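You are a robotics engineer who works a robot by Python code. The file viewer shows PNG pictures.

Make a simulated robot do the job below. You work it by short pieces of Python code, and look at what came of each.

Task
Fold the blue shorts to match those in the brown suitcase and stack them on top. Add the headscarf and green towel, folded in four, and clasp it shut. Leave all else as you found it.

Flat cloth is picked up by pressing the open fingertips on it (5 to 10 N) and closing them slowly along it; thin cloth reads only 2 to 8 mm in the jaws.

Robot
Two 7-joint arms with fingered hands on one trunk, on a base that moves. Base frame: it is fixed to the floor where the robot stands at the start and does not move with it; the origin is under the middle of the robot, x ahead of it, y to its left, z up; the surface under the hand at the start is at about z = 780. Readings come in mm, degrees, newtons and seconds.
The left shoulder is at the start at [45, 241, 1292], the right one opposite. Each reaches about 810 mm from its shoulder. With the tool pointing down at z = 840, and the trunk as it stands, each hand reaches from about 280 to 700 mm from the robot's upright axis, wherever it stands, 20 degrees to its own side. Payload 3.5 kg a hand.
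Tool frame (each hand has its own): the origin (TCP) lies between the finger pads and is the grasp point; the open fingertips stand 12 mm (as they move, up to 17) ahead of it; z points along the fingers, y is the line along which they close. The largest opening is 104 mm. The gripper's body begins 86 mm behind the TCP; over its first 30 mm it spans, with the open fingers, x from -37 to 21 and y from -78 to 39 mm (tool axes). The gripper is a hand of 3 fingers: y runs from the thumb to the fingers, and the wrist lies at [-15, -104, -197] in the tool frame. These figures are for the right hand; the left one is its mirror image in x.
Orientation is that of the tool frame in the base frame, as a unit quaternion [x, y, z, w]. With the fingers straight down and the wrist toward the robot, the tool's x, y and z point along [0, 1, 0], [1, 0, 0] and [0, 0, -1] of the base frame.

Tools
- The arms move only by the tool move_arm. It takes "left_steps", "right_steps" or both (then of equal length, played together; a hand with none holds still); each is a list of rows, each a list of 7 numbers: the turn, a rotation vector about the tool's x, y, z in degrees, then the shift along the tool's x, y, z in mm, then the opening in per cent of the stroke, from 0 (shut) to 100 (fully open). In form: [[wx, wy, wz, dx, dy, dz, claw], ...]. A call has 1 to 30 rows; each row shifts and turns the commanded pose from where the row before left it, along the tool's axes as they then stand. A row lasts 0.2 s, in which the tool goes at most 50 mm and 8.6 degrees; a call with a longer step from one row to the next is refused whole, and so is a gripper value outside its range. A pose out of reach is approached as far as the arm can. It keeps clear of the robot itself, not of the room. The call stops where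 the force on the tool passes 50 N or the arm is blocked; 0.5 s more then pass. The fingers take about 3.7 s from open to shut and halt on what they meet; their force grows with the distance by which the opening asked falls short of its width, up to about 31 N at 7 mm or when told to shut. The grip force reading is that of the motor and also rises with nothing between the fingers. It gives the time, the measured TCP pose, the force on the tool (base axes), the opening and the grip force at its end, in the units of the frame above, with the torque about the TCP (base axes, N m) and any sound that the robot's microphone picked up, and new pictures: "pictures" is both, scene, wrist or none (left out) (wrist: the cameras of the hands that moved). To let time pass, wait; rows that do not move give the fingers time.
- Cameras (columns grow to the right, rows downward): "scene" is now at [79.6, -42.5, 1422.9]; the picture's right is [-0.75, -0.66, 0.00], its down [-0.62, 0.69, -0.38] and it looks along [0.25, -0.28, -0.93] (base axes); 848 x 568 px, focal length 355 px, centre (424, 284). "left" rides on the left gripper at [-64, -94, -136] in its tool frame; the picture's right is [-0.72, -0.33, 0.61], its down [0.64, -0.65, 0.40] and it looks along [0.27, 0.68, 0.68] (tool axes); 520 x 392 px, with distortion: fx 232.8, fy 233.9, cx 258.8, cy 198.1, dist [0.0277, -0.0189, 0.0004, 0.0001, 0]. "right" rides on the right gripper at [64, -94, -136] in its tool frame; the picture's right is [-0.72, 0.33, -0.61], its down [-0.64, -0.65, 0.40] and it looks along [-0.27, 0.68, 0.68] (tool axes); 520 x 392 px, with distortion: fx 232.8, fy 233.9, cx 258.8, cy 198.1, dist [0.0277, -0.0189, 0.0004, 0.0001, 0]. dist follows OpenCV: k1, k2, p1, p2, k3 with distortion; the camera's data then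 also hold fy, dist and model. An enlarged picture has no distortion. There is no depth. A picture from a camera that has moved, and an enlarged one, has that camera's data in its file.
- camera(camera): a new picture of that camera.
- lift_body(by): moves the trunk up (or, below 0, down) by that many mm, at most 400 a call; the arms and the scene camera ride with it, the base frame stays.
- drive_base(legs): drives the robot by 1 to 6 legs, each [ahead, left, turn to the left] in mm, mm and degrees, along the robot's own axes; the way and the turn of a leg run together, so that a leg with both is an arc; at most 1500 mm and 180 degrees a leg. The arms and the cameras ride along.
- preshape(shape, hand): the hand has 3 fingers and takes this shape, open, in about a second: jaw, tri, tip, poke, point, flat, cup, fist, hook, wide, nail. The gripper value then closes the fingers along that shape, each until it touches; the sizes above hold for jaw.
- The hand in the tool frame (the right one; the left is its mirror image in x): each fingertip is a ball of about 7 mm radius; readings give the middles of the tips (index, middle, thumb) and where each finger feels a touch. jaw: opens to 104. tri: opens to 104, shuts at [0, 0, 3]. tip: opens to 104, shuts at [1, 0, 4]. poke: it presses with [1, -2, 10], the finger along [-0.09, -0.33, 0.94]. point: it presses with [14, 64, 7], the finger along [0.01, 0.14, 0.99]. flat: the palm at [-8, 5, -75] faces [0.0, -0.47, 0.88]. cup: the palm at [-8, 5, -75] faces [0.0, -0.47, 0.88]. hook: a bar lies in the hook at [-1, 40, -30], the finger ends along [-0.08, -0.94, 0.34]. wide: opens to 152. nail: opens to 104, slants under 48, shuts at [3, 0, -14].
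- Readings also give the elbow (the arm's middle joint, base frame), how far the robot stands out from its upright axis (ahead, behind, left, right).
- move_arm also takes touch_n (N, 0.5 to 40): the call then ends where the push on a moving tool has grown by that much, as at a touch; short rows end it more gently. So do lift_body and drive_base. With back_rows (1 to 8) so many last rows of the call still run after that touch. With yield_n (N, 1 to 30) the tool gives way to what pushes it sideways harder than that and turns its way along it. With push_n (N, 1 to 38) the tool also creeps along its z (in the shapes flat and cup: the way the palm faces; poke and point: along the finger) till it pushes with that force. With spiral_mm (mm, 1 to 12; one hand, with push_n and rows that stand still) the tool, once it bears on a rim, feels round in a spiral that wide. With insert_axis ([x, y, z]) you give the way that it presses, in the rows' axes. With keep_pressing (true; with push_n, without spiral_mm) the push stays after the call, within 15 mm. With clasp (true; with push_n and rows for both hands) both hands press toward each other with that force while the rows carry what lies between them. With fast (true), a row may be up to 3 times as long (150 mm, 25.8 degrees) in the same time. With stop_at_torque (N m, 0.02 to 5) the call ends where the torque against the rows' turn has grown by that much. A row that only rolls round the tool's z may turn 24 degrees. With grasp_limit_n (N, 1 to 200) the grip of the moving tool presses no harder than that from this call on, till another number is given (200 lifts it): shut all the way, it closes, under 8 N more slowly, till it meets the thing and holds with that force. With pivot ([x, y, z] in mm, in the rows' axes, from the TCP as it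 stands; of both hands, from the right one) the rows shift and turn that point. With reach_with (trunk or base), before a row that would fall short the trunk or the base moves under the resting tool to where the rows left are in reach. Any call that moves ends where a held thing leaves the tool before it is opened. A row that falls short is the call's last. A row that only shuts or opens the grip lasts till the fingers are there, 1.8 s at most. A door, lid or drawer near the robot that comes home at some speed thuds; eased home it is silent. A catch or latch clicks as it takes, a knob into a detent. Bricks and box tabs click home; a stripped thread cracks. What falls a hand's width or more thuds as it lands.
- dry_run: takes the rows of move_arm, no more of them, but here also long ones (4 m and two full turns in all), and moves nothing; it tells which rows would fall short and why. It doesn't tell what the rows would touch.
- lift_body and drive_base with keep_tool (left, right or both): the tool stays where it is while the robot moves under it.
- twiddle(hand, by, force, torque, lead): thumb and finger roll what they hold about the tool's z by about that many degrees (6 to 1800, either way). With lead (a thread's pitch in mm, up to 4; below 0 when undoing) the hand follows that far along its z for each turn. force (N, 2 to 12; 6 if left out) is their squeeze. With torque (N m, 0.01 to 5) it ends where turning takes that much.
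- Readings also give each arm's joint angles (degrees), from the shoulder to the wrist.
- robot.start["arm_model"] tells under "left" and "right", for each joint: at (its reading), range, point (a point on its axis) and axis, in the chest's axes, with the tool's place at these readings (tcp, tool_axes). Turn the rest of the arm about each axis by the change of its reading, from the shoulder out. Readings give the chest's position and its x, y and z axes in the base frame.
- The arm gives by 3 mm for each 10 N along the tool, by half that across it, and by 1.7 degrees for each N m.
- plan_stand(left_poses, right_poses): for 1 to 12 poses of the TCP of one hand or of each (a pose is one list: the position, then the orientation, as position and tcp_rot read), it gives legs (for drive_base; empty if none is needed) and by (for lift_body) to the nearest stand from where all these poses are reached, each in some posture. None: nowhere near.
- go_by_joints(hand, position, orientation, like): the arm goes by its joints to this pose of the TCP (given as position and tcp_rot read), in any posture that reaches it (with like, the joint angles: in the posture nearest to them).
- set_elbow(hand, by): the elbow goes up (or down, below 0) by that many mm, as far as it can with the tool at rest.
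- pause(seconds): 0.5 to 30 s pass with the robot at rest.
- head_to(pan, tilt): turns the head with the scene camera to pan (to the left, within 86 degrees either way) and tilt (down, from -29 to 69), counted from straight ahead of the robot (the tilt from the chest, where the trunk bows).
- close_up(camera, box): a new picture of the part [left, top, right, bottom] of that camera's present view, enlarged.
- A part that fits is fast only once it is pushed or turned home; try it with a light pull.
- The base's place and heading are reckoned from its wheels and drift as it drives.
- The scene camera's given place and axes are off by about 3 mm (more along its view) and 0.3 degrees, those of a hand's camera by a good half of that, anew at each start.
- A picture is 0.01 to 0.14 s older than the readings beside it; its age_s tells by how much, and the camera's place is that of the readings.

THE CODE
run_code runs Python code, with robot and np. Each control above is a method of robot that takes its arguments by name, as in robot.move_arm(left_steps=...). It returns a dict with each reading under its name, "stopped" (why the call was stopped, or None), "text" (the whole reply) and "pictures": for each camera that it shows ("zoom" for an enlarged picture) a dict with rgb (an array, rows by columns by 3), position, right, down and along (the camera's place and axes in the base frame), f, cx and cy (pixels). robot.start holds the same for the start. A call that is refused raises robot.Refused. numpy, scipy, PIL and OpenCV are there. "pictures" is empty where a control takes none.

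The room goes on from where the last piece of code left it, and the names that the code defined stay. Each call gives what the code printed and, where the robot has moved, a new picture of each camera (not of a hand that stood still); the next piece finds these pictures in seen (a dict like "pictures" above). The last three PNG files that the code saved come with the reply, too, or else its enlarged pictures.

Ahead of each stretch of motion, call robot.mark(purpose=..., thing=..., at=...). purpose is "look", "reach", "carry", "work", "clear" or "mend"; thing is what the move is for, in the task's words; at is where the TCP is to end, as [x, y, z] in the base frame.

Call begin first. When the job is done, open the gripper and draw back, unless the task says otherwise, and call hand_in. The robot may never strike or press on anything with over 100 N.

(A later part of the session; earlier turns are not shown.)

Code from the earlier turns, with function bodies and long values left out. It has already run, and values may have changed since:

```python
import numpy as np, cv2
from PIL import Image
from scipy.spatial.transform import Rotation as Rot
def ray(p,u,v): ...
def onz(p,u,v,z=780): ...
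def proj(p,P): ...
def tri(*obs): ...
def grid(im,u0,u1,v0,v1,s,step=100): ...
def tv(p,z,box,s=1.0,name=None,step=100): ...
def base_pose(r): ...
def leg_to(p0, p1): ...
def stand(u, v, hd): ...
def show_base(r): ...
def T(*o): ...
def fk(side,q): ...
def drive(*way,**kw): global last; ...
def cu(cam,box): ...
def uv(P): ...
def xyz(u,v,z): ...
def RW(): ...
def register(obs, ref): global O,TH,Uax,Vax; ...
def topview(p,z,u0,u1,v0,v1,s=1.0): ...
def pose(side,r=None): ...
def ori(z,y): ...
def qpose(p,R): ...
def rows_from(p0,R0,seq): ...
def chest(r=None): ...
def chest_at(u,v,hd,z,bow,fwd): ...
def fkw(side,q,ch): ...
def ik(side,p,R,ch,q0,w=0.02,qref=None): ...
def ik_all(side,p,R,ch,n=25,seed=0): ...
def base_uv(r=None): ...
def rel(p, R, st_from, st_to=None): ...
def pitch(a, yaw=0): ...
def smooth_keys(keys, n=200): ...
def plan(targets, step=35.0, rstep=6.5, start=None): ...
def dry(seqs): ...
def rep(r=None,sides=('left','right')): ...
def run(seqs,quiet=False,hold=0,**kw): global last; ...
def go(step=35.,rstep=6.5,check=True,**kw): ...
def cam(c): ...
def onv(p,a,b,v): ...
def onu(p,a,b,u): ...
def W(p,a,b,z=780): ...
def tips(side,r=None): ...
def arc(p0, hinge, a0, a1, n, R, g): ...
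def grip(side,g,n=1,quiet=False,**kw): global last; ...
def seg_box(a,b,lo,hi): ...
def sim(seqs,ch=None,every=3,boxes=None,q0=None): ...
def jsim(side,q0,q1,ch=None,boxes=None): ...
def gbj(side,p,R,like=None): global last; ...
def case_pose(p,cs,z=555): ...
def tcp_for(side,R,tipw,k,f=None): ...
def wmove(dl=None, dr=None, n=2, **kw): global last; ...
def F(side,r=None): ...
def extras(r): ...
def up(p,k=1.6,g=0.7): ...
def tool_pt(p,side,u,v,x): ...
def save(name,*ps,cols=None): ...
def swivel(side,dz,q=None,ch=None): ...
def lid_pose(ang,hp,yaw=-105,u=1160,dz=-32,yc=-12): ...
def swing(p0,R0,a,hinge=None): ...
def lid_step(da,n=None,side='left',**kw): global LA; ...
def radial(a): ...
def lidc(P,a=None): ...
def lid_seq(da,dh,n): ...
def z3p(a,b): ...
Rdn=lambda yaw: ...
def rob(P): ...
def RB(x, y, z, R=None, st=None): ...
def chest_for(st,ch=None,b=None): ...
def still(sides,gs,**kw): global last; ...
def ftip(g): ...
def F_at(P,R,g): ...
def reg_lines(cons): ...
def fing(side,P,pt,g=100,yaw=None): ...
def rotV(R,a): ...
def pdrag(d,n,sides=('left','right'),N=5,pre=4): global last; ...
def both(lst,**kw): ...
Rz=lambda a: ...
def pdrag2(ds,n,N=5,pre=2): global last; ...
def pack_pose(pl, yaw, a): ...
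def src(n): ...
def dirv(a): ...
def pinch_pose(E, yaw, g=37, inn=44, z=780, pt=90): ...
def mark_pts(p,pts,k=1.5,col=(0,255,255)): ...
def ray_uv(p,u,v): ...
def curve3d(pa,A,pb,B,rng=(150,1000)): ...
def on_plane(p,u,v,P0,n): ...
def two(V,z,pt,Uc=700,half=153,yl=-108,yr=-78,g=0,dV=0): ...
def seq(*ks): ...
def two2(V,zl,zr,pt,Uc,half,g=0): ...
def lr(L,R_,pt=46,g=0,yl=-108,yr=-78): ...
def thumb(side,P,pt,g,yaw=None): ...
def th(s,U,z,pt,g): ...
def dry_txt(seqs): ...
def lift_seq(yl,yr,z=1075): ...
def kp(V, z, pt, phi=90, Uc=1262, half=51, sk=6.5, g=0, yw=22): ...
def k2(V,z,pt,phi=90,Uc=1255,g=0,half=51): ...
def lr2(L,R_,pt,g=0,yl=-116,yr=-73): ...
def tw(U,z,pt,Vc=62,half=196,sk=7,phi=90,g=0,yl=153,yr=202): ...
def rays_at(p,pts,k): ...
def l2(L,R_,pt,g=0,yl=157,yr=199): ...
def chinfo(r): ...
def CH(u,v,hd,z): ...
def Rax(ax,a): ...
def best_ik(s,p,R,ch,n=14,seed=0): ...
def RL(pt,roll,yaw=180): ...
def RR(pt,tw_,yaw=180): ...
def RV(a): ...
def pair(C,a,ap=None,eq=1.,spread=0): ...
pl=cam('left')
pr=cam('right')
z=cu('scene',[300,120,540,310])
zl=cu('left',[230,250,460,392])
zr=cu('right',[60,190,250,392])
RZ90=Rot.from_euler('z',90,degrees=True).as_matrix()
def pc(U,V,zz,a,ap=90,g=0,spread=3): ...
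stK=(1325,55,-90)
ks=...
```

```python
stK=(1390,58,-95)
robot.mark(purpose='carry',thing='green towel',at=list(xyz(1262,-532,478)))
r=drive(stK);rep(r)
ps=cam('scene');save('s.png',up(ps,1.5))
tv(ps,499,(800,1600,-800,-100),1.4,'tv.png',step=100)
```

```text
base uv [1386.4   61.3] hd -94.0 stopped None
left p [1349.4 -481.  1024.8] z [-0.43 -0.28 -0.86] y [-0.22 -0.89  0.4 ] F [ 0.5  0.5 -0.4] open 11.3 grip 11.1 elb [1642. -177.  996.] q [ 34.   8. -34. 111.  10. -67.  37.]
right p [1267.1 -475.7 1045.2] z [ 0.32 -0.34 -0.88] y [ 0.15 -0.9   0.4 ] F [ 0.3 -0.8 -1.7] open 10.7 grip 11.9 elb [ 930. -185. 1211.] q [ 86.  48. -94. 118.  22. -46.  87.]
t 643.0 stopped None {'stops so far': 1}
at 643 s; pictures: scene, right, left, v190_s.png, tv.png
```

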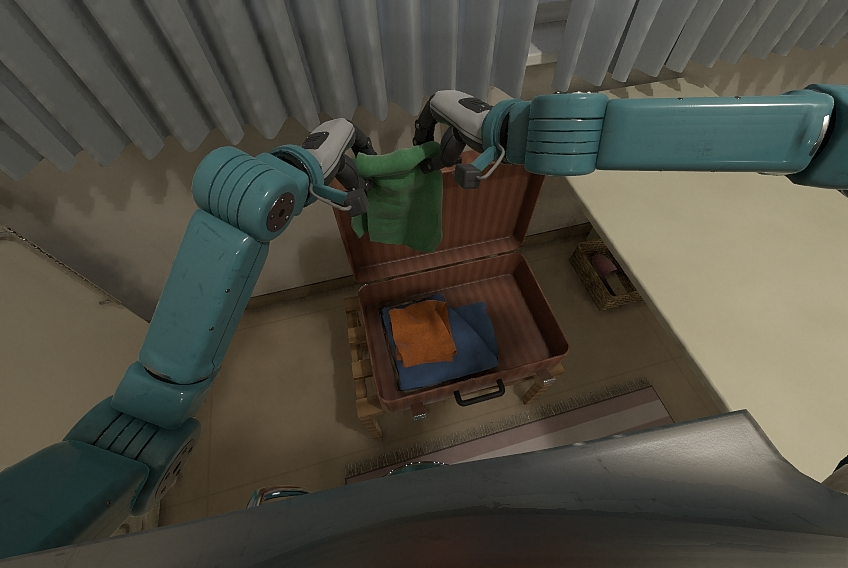

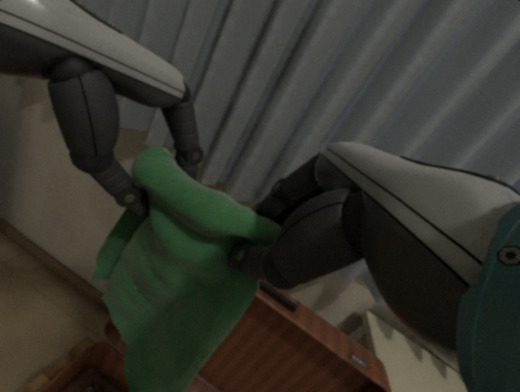

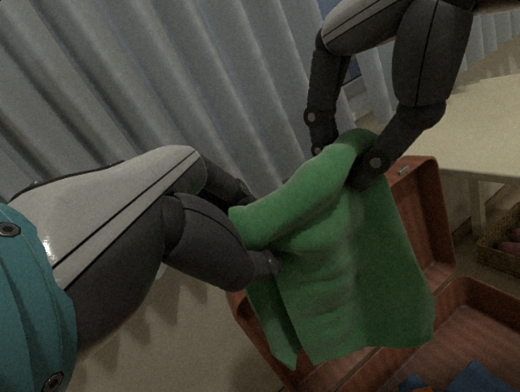

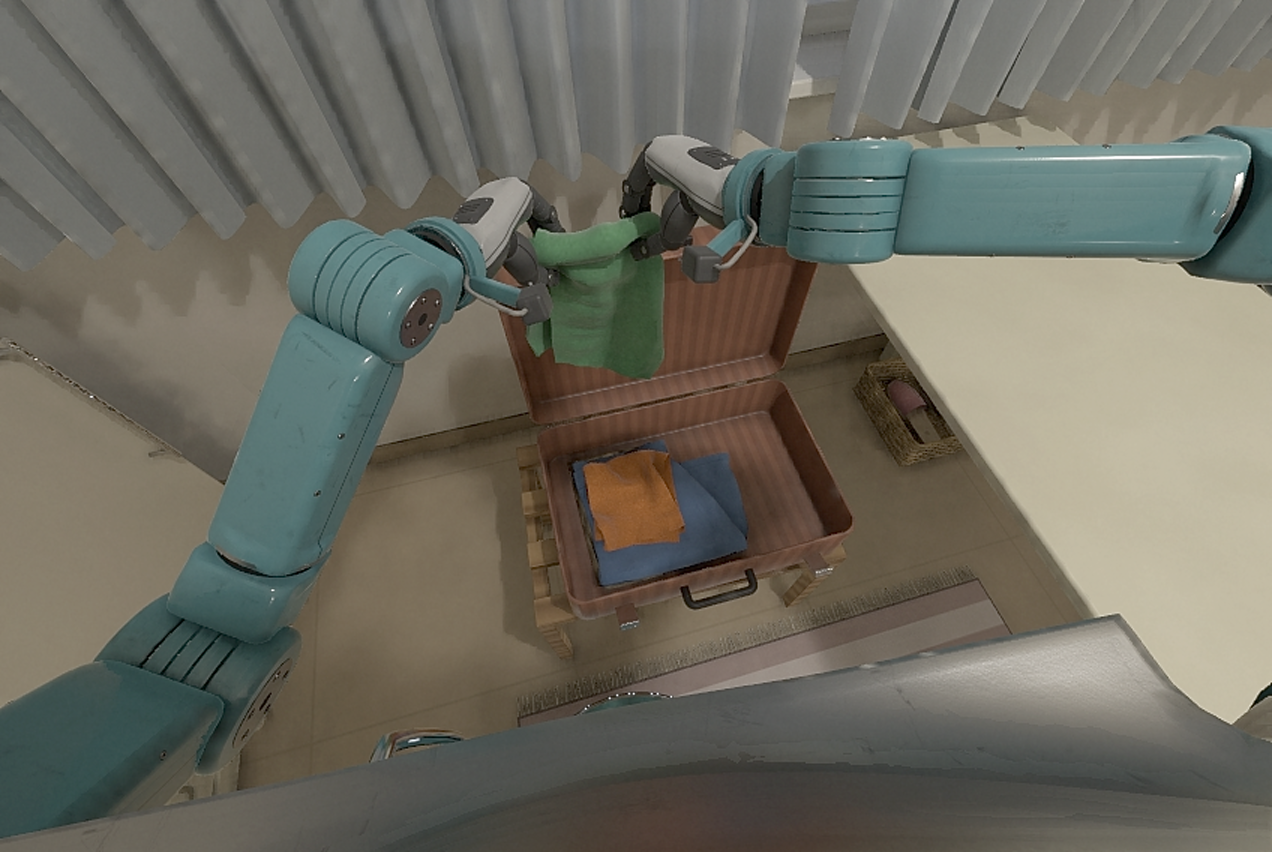

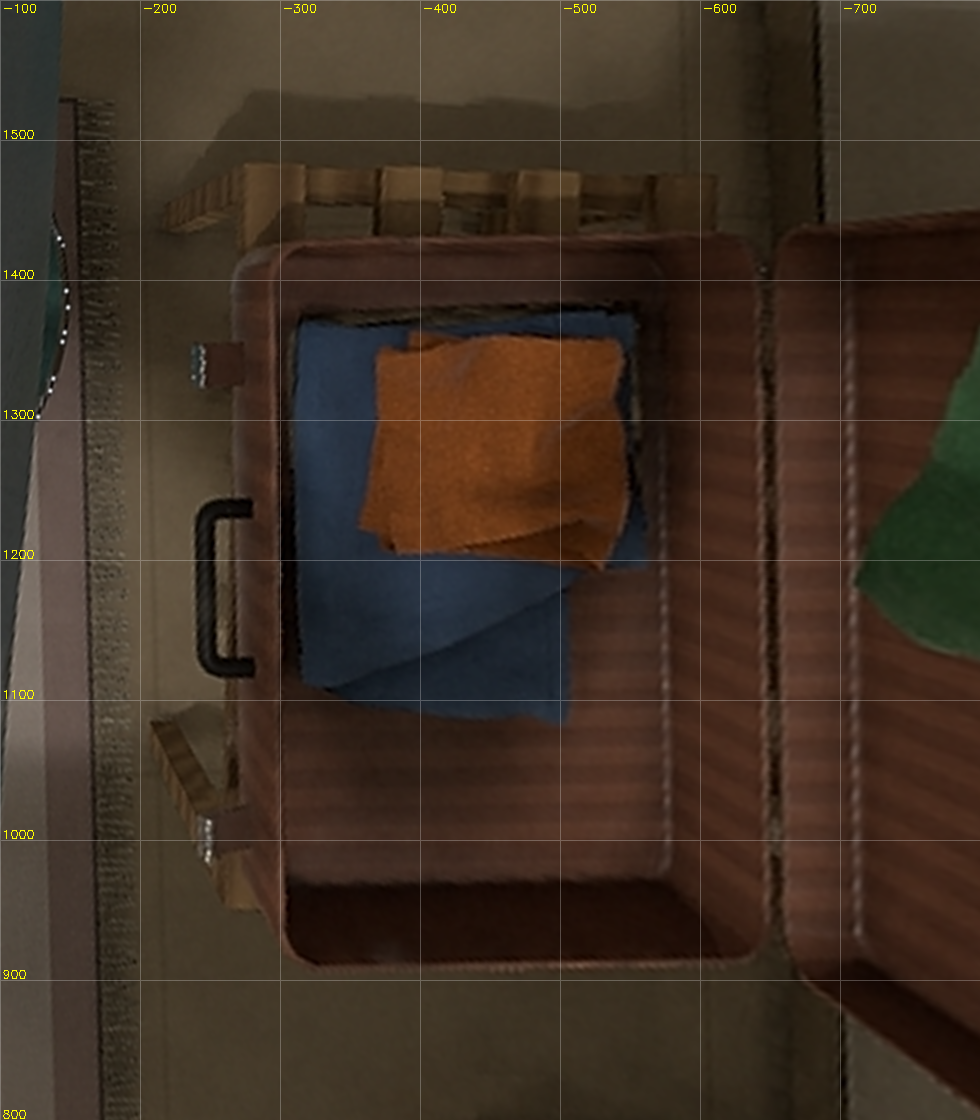

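```python
z=cu('scene',[0,200,300,568]);save('a.png',up(z,1.5,0.55))
for zz_ in(0,450,600,780,900):
    print(zz_,W(ps,8,229,zz_).round(0),W(ps,150,323,zz_).round(0),W(ps,158,515,zz_).round(0))
```

```text
0 [ 3148. -1738.     0.] [2361. -997.    0.] [2226. -247.    0.]
450 [ 2574. -1196.   450.] [2041. -694.  450.] [1950. -187.  450.]
600 [ 2382. -1015.   600.] [1934. -594.  600.] [1858. -167.  600.]
780 [2153. -798.  780.] [1806. -473.  780.] [1747. -143.  780.]
900 [1999. -654.  900.] [1721. -392.  900.] [1674. -127.  900.]
at 644 s; pictures: v191_a.png
```

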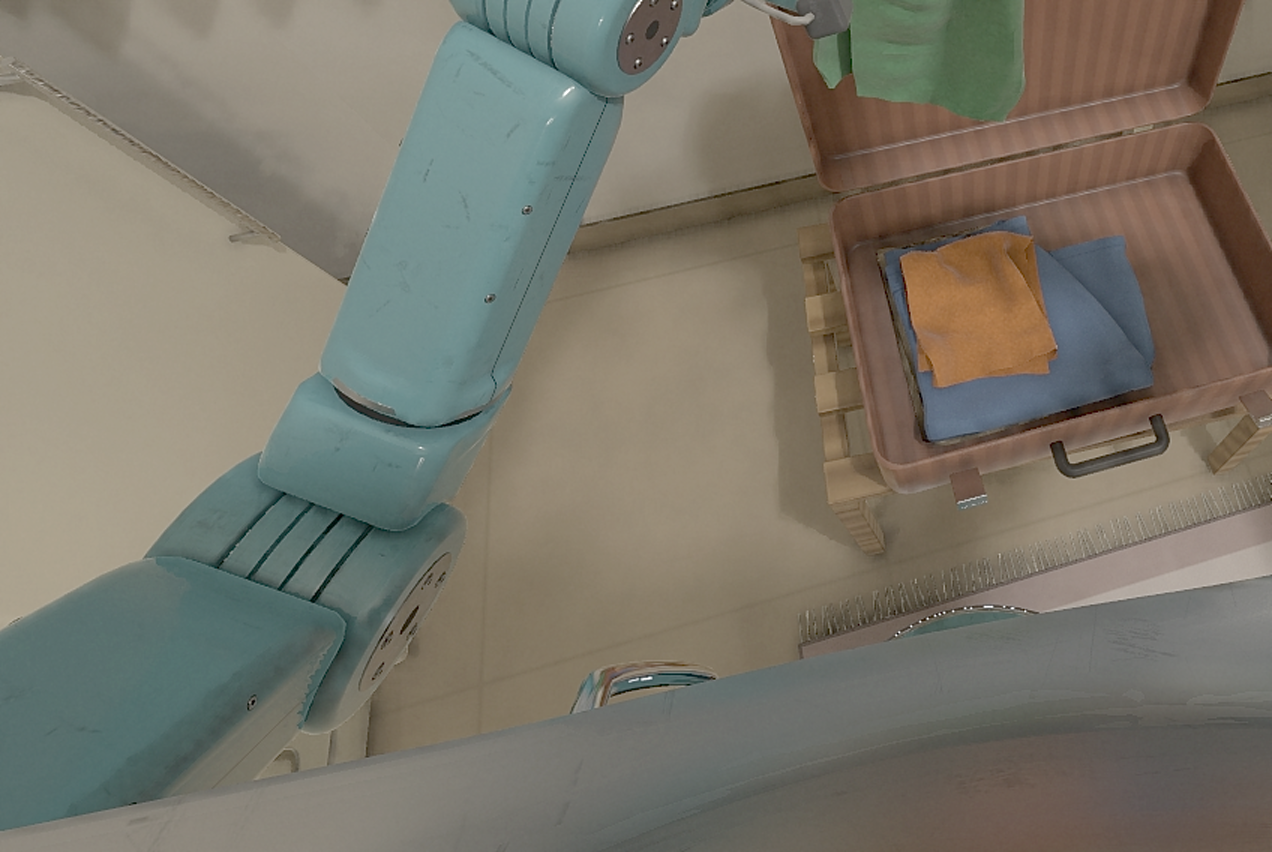

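```python
r=robot.lift_body(by=-235);last=r;rep(r);print(chinfo(r))
r=robot.head_to(pan=-14,tilt=47);last=r
ks=[pc(1268,-420,730,46),pc(1268,-352,650,50),pc(1268,-352,622,52),pc(1268,-400,592,58,100),pc(1268,-470,535,66,115),pc(1268,-530,480,76,135)]
sq=plan(seq(*ks),step=18,rstep=4);sim(sq,every=5);dry(sq)
```

```text
left p [1349.2 -480.6  791.1] z [-0.43 -0.28 -0.86] y [-0.22 -0.89  0.4 ] F [ 0.6  0.1 -0.7] open 11.3 grip 12.1 elb [1600. -182.  721.] q [ 32.  -0. -30. 129.   1. -76.  27.]
right p [1267.4 -475.3  811.1] z [ 0.32 -0.34 -0.88] y [ 0.15 -0.9   0.4 ] F [ 0.  -0.1 -0.7] open 10.7 grip 12.4 elb [ 943. -202.  831.] q [ 55.  43. -47. 137.  20. -69.  60.]
t 647.3 stopped None {'stops so far': 1}
(1016, np.float64(19.1), 120, [-110.0, 644.0])
left 0 q [ 29.  -1. -33. 129.  -2. -75.  28.] err 0.0 elbow [1597. -168.  717.] clear 601
left 5 q [ 16.  -4. -42. 126. -18. -67.  35.] err 0.0 elbow [1584.  -99.  709.] clear 555
left 10 q [  5.   1. -45. 123. -25. -57.  41.] err 0.0 elbow [1610.  -38.  712.] clear 554
left 15 q [ 11.   1. -41. 111. -15. -54.  43.] err 0.0 elbow [1612.  -71.  708.] clear 554
left 20 q [ 24.  -0. -36.  91.  -1. -51.  41.] err 0.0 elbow [1600. -143.  712.] clear 554
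left 25 q [ 41.  -5. -34.  60.  16. -44.  34.] err 0.0 elbow [1573. -225.  741.] clear 554
left 26 q [ 46.  -6. -33.  50.  20. -41.  31.] err 0.0 elbow [1563. -245.  754.] clear 554
left min clear 554 max err 0.0 min margin 15 q end [ 46.  -6. -33.  50.  20. -41.  31.] elbow [1563. -245.  754.]
right 0 q [ 53.  45. -47. 137.  20. -66.  60.] err 0.0 elbow [ 934. -188.  832.] clear 104
right 5 q [ 39.  59. -46. 139.  18. -50.  61.] err 0.0 elbow [ 892. -122.  852.] clear 87
right 10 q [ 23.  60. -48. 139.   2. -44.  67.] err 0.0 elbow [891. -75. 842.] clear 79
right 15 q [ 32.  54. -54. 124.  13. -40.  61.] err 0.0 elbow [ 909. -103.  822.] clear 78
right 20 q [ 47.  44. -63. 100.  34. -36.  47.] err 0.0 elbow [ 943. -169.  810.] clear 104
right 25 q [ 60.  29. -69.  66.  65. -33.  20.] err 0.0 elbow [1008. -240.  807.] clear 167
right 26 q [ 61.  24. -68.  56.  72. -35.  11.] err 0.0 elbow [1031. -253.  805.] clear 190
right min clear 75 max err 0.0 min margin 4 q end [ 61.  24. -68.  56.  72. -35.  11.] elbow [1031. -253.  805.]
DRY: every row is in reach
at 649 s; pictures: scene, right, left
```

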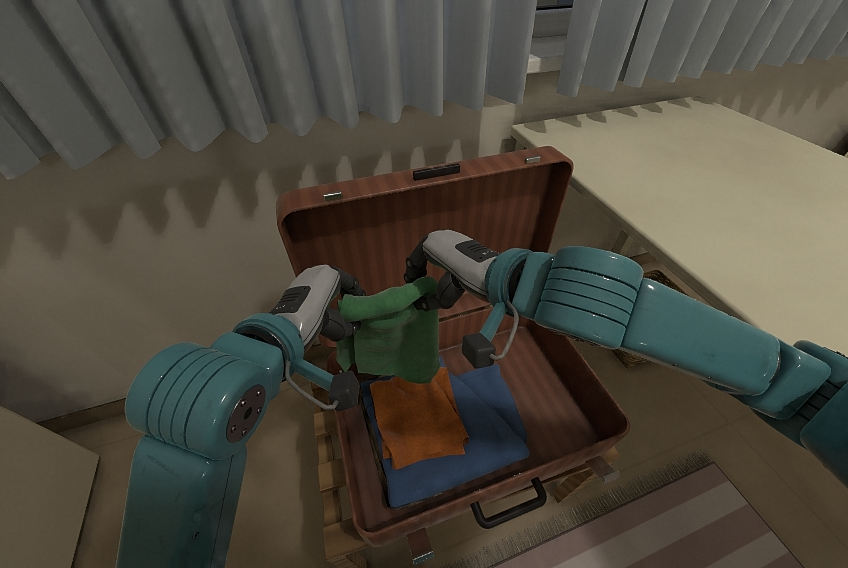

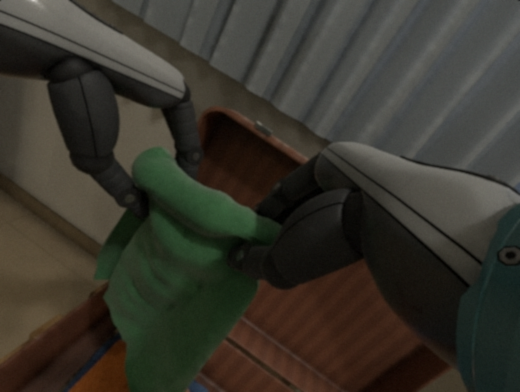

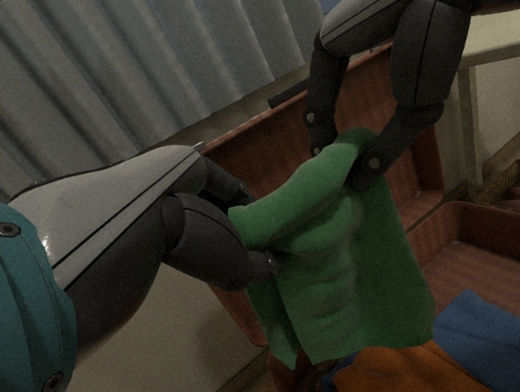

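```python
r=robot.set_elbow(hand='right',by=-80);last=r;rep(r,('right',))
ks=[pc(1272,-430,735,45),pc(1268,-378,665,49),pc(1268,-372,632,51)]
sq=plan(seq(*ks),step=18,rstep=4);qe=sim(sq,every=3)
if dry(sq):
    r=run(sq,hold=3)
    ps=cam('scene');pl=cam('left');pr=cam('right')
    save('b.png',up(pl,1.7,0.4),up(pr,1.7,0.4))
    z=cu('scene',[300,330,560,540]);Image.fromarray(up(z,1.3,0.45)).save('a.png')
```

```text
right p [1267.7 -475.7  810.1] z [ 0.33 -0.34 -0.88] y [ 0.15 -0.9   0.41] F [ 0.4 -0.9 -2.2] open 10.7 grip 11.4 elb [1022. -171.  754.] q [ 39.  24. -26. 137.  20. -77.  36.]
t 649.8 stopped None {'stops so far': 1}
left 0 q [ 29.  -1. -33. 129.  -2. -75.  28.] err 0.0 elbow [1597. -168.  717.] clear 600
left 3 q [ 21.  -3. -38. 127. -13. -70.  33.] err 0.0 elbow [1588. -124.  710.] clear 570
left 6 q [ 14.  -2. -42. 125. -19. -64.  36.] err 0.0 elbow [1593.  -86.  708.] clear 557
left 9 q [  7.  -0. -44. 123. -22. -58.  40.] err 0.0 elbow [1606.  -52.  710.] clear 554
left 11 q [  6.   1. -43. 118. -22. -53.  42.] err 0.0 elbow [1612.  -45.  711.] clear 554
left min clear 554 max err 0.0 min margin 15 q end [  6.   1. -43. 118. -22. -53.  42.] elbow [1612.  -45.  711.]
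right 0 q [ 36.  27. -25. 137.  21. -74.  35.] err 0.0 elbow [1012. -154.  753.] clear 169
right 3 q [ 26.  34. -22. 138.  25. -65.  32.] err 0.0 elbow [ 982. -106.  757.] clear 139
right 6 q [ 16.  37. -20. 139.  25. -58.  31.] err 0.0 elbow [968. -61. 762.] clear 125
right 9 q [  6.  38. -20. 138.  22. -51.  30.] err 0.0 elbow [967. -21. 766.] clear 124
right 11 q [  4.  38. -22. 133.  21. -47.  29.] err 0.0 elbow [970. -11. 765.] clear 127
right min clear 124 max err 0.0 min margin 5 q end [  4.  38. -22. 133.  21. -47.  29.] elbow [970. -11. 765.]
DRY: every row is in reach
left p [1308.8 -371.4  621.9] z [-0.41 -0.18 -0.9 ] y [-0.15 -0.96  0.26] F [ 0.4  0.2 -0.4] open 11.0 grip 11.6 elb [1659. -109.  709.] q [ 18.  12. -56. 118. -24. -60.  62.]
right p [1226.2 -372.3  641.8] z [ 0.34 -0.17 -0.92] y [ 0.22 -0.94  0.26] F [ 0.4 -1.3 -2.2] open 10.7 grip 11.9 elb [969. -11. 766.] q [  4.  38. -22. 133.  21. -47.  29.]
t 653.2 stopped None {'left_mean force': [0.36, -0.02, -0.4], 'right_mean force': [-0.1, -1.23, -2.3], "left joints allow a turn about the tool's z of": [350.0, -30.0], "right joints allow a turn about the tool's z of": [60.0, -40.0], 'stops so far': 1}
at 654 s; pictures: scene, right, left, v192_b.png, a.png
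```

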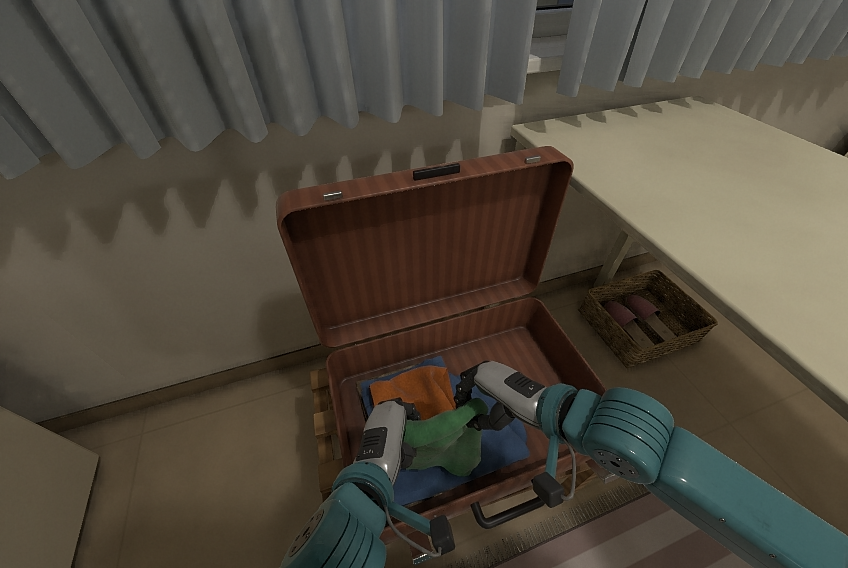

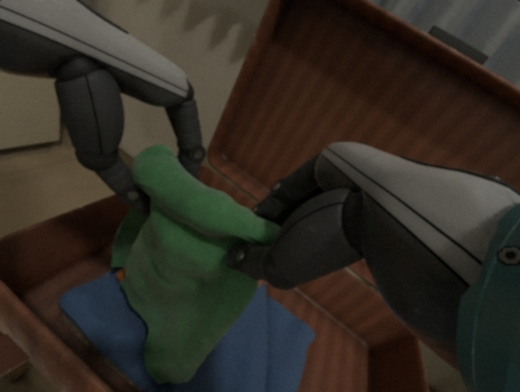

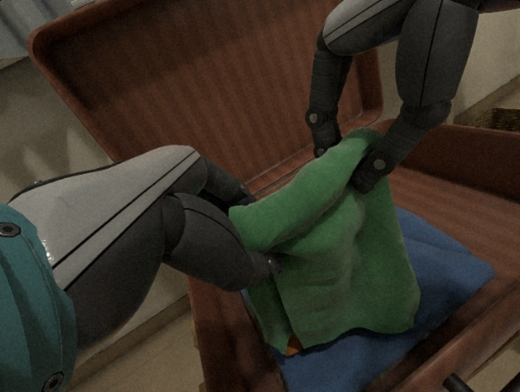

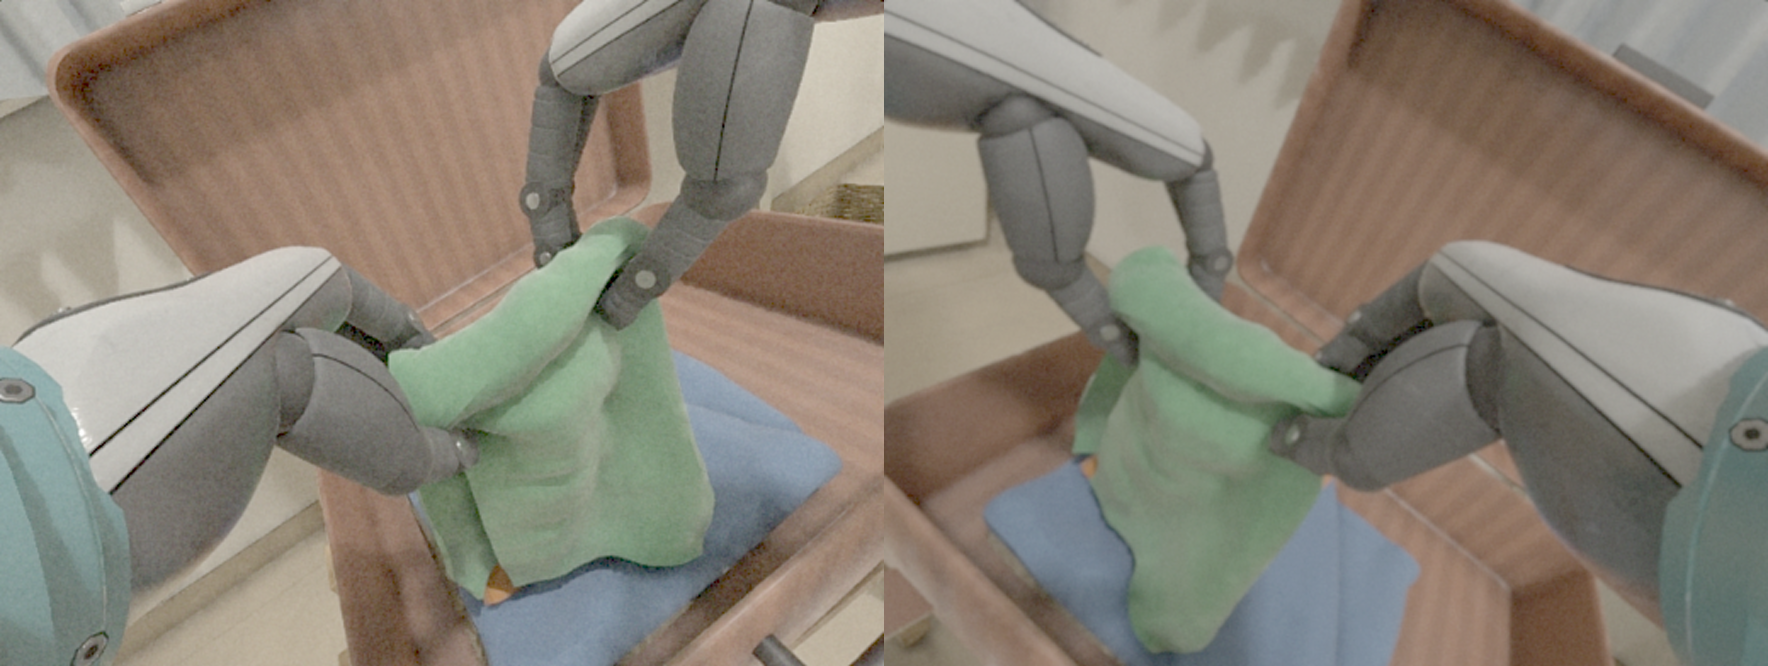

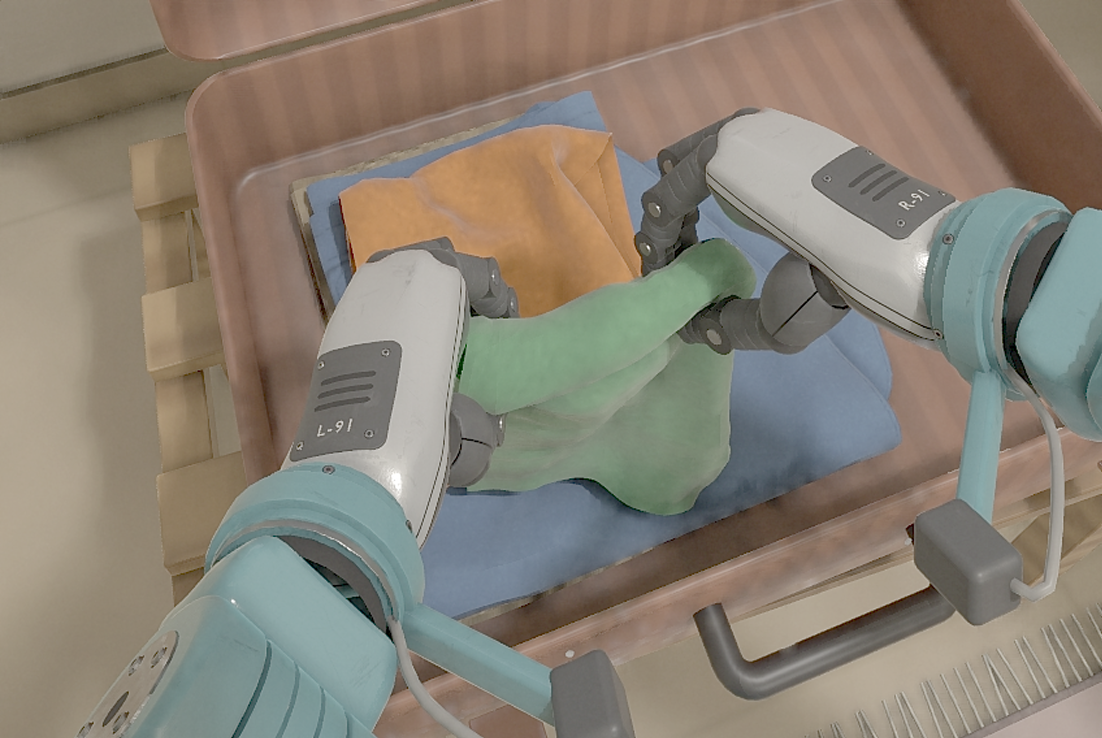

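```python
zl=cu('left',[235,260,435,385]);zr=cu('right',[85,215,235,392])
save('b.png',up(zl,1.7,0.4),up(zr,1.7,0.4))
print('far inner corner',T((pl,480/1.7,599/1.7),(pr,(1077-884)/1.7,452/1.7)))
print('near outer hem corner',T((pl,513/1.7,586/1.7),(pr,(1092-884)/1.7,482/1.7)))
print('near fold corner',T((pl,698/1.7,563/1.7),(pr,(1170-884)/1.7,652/1.7),(z,675/1.3,513/1.3)))
print('near mid',T((pl,600/1.7,557/1.7),(pr,(1132-884)/1.7,555/1.7),(z,590/1.3,478/1.3)))
```

```text
far inner corner (array([1348.3, -379.6,  472.4]), [0.1, 0.1])
near outer hem corner (array([1326.3, -376.6,  464.6]), [1.4, 1.4])
near fold corner (array([1215.4, -343.6,  421.3]), [2.3, 6.8, 7.6])
near mid (array([1268.2, -358.7,  467.5]), [3.0, 1.0, 2.5])
at 654 s; pictures: v193_b.png
```

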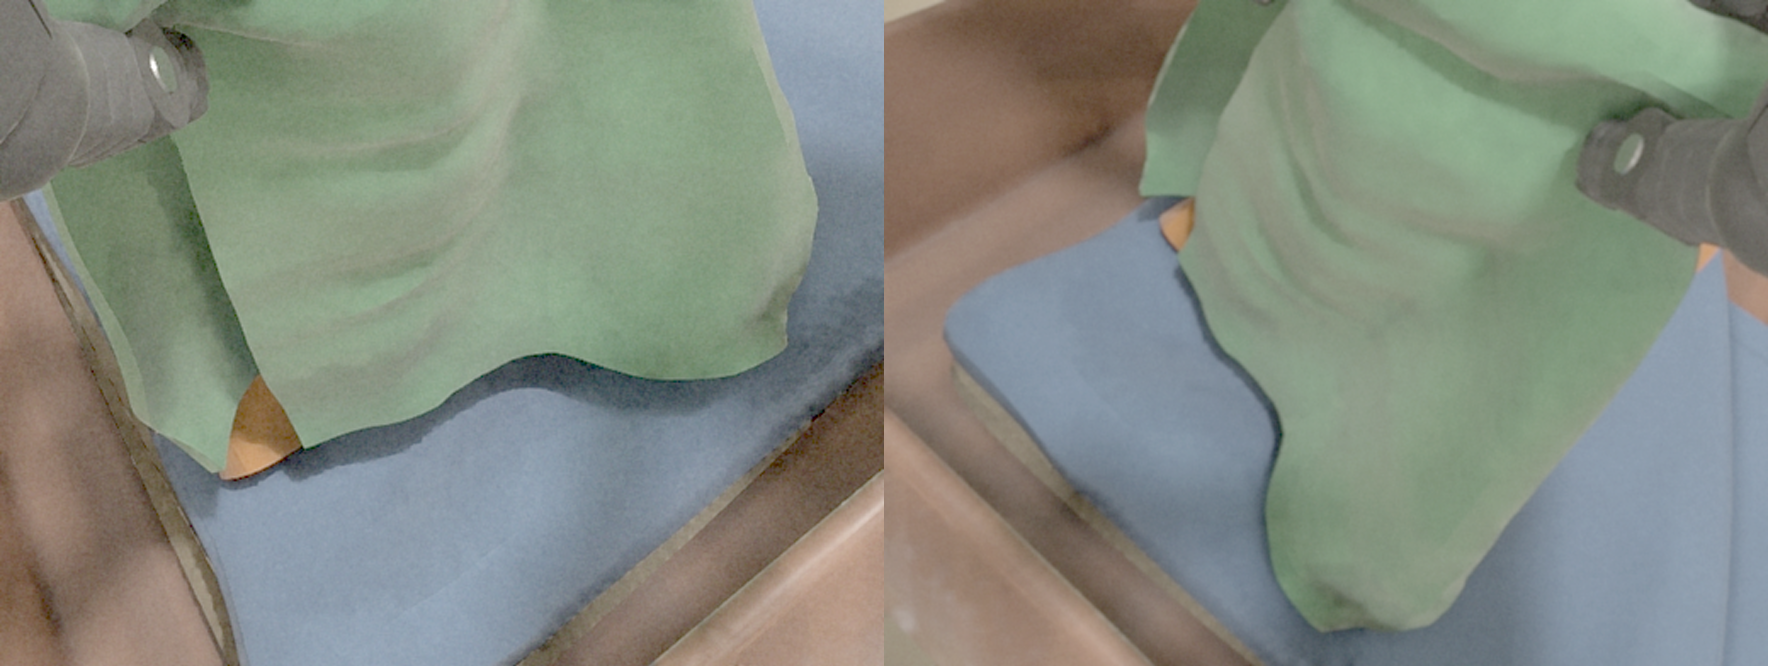

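```python
ks=[pc(1268,-376,618,52),pc(1268,-398,606,55,95),pc(1268,-432,582,60,103),pc(1268,-475,545,66,113)]
k2_=[pc(1268,-515,508,72,125),pc(1268,-540,482,76,135)]
sqa=plan(seq(*ks,*k2_),step=14,rstep=4);sim(sqa,every=0)
if dry(sqa):
    r=run(plan(seq(*ks),step=12,rstep=4),hold=2)
    ps=cam('scene');pl=cam('left');pr=cam('right')
    save('b.png',up(pl,1.7,0.4),up(pr,1.7,0.4))
    z=cu('scene',[300,310,560,520]);Image.fromarray(up(z,1.3,0.45)).save('a.png')
```

```text
left min clear 554 max err 0.0 min margin 21 q end [ 52.  -2. -49.  47.  29. -37.  40.] elbow [1580. -272.  768.]
right min clear 129 max err 0.0 min margin 14 q end [ 52.  14. -35.  52.  53. -48.  -1.] elbow [1074. -235.  772.]
DRY: every row is in reach
left p [1308.9 -470.   536.6] z [-0.42  0.07 -0.9 ] y [-0.15 -0.99 -0.01] F [-1.   0.2 -0.5] open 11.0 grip 11.9 elb [1637. -205.  728.] q [ 37.   8. -50.  86.   6. -50.  58.]
right p [1225.5 -479.9  552.4] z [ 0.35  0.07 -0.94] y [ 0.21 -0.98  0.  ] F [ 2.8 -0.4 -2.1] open 10.4 grip 11.9 elb [1009. -139.  749.] q [ 32.  28. -32.  95.  40. -50.  18.]
t 657.4 stopped None {'left_mean force': [-0.2, 0.57, -0.62], 'right_mean force': [1.5, -0.37, -1.93], "left joints allow a turn about the tool's z of": [40.0, -50.0], "right joints allow a turn about the tool's z of": [160.0, -100.0], 'stops so far': 1}
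at 658 s; pictures: scene, right, left, v194_b.png, a.png
```

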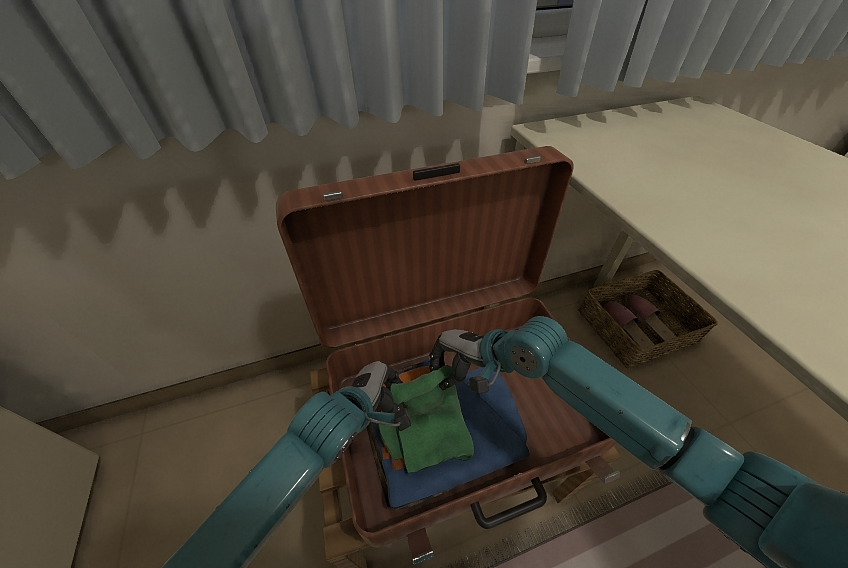

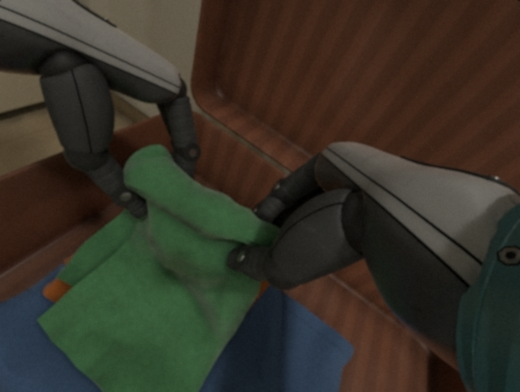

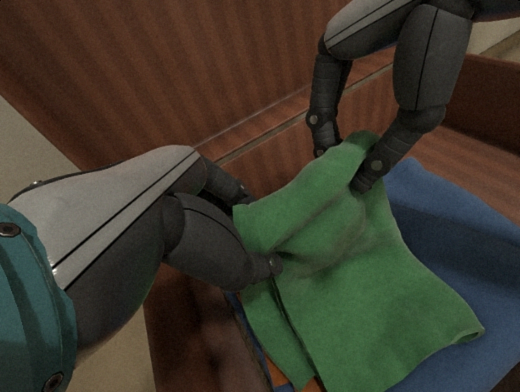

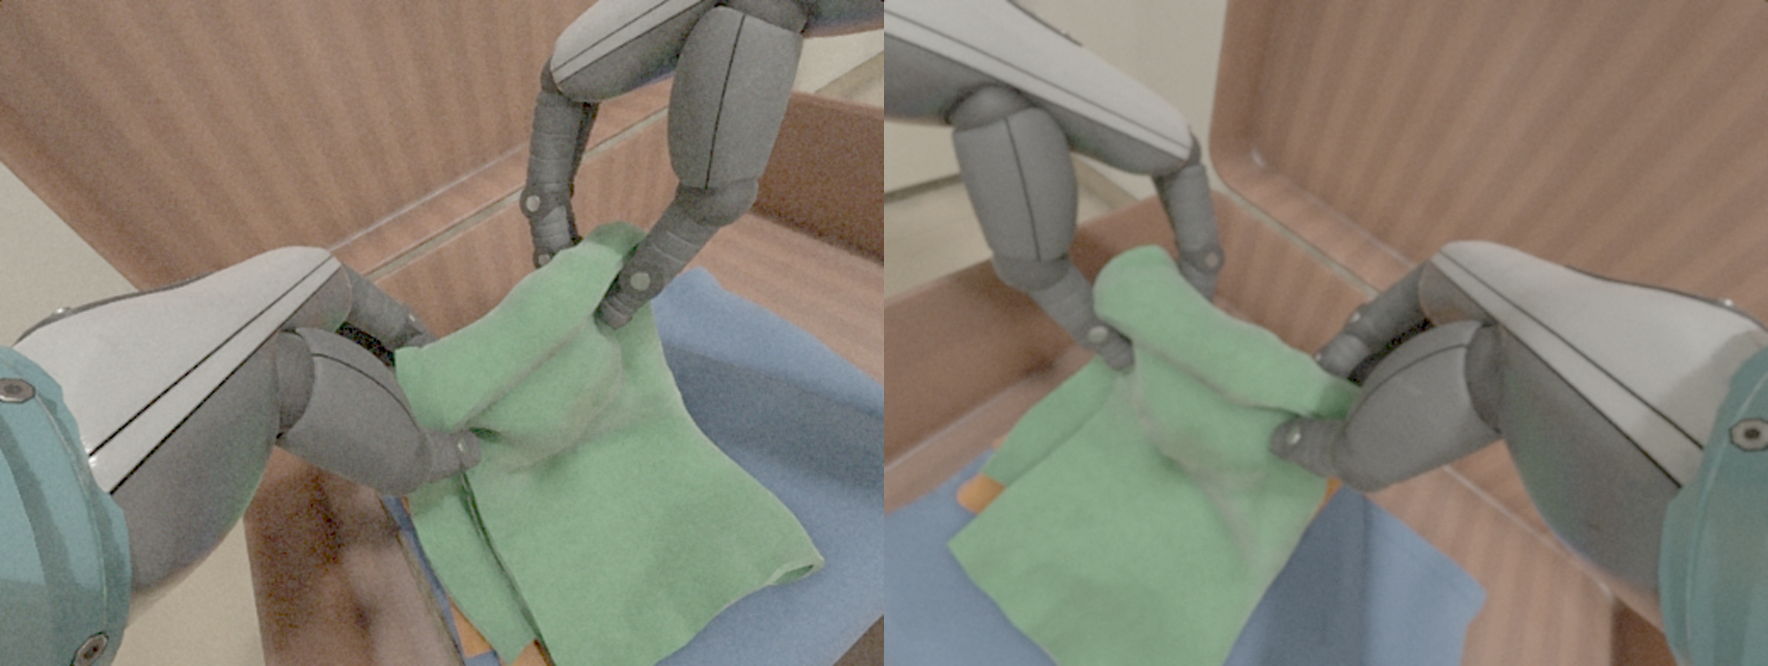

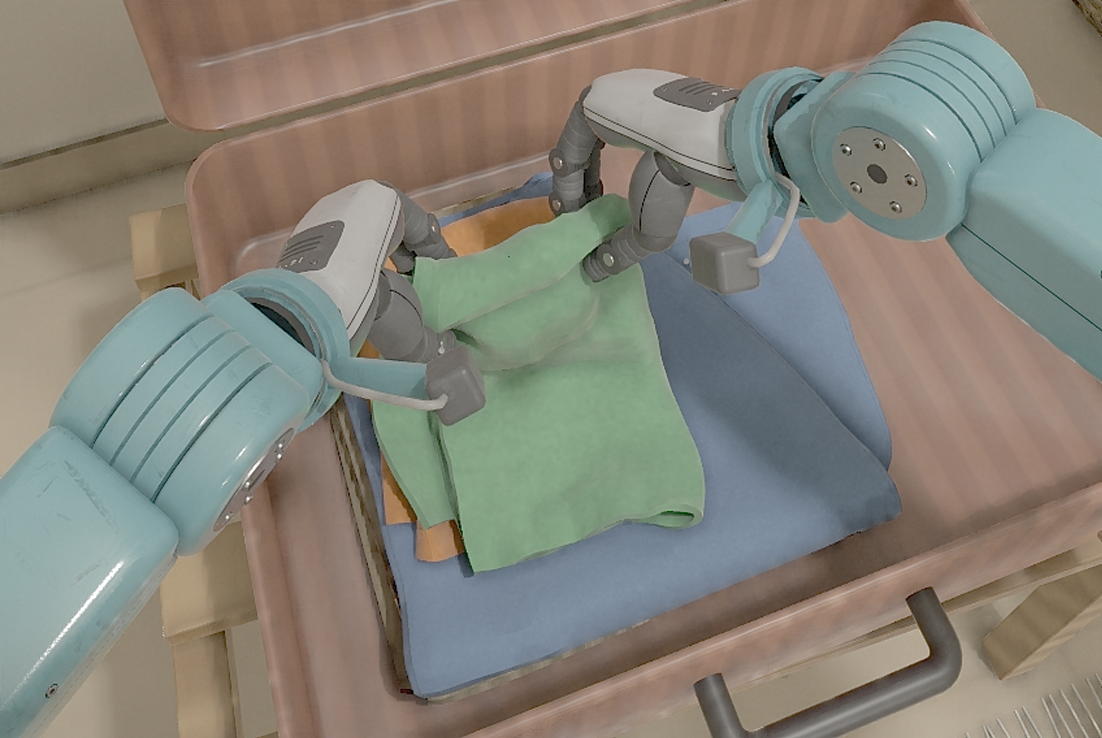

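```python
k2_=[pc(1270,-517,512,72,125),pc(1272,-546,486,76,138)]
sq=plan(seq(*k2_),step=10,rstep=4);sim(sq,every=0)
if dry(sq):
    r=run(sq,hold=2)
    ps=cam('scene');pl=cam('left');pr=cam('right')
    save('b.png',up(pl,1.7,0.4),up(pr,1.7,0.4))
    z=cu('scene',[300,300,560,510]);Image.fromarray(up(z,1.3,0.45)).save('a.png')
```

```text
left min clear 554 max err 0.0 min margin 22 q end [ 53.  -1. -50.  47.  31. -37.  40.] elbow [1583. -277.  771.]
right min clear 172 max err 0.0 min margin 36 q end [ 53.  13. -35.  51.  53. -48.  -1.] elbow [1078. -242.  775.]
DRY: every row is in reach
left p [1312.6 -538.8  480.4] z [-0.41  0.22 -0.88] y [-0.15 -0.97 -0.17] F [-0.5  0.2 -1.4] open 11.0 grip 11.7 elb [1582. -277.  772.] q [ 54.  -1. -50.  47.  31. -38.  39.]
right p [1230.5 -553.3  492.3] z [ 0.34  0.23 -0.91] y [ 0.21 -0.96 -0.16] F [ 2.1 -0.2 -0.9] open 10.4 grip 11.6 elb [1077. -241.  775.] q [ 53.  13. -36.  51.  53. -48.  -1.]
t 660.1 stopped None {'left_mean force': [-0.23, 0.5, -1.56], 'right_mean force': [1.48, -1.04, -1.5], "left joints allow a turn about the tool's z of": [10.0, -50.0], "right joints allow a turn about the tool's z of": [70.0, -20.0], 'stops so far': 1}
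at 660 s; pictures: scene, right, left, v195_b.png, a.png
```

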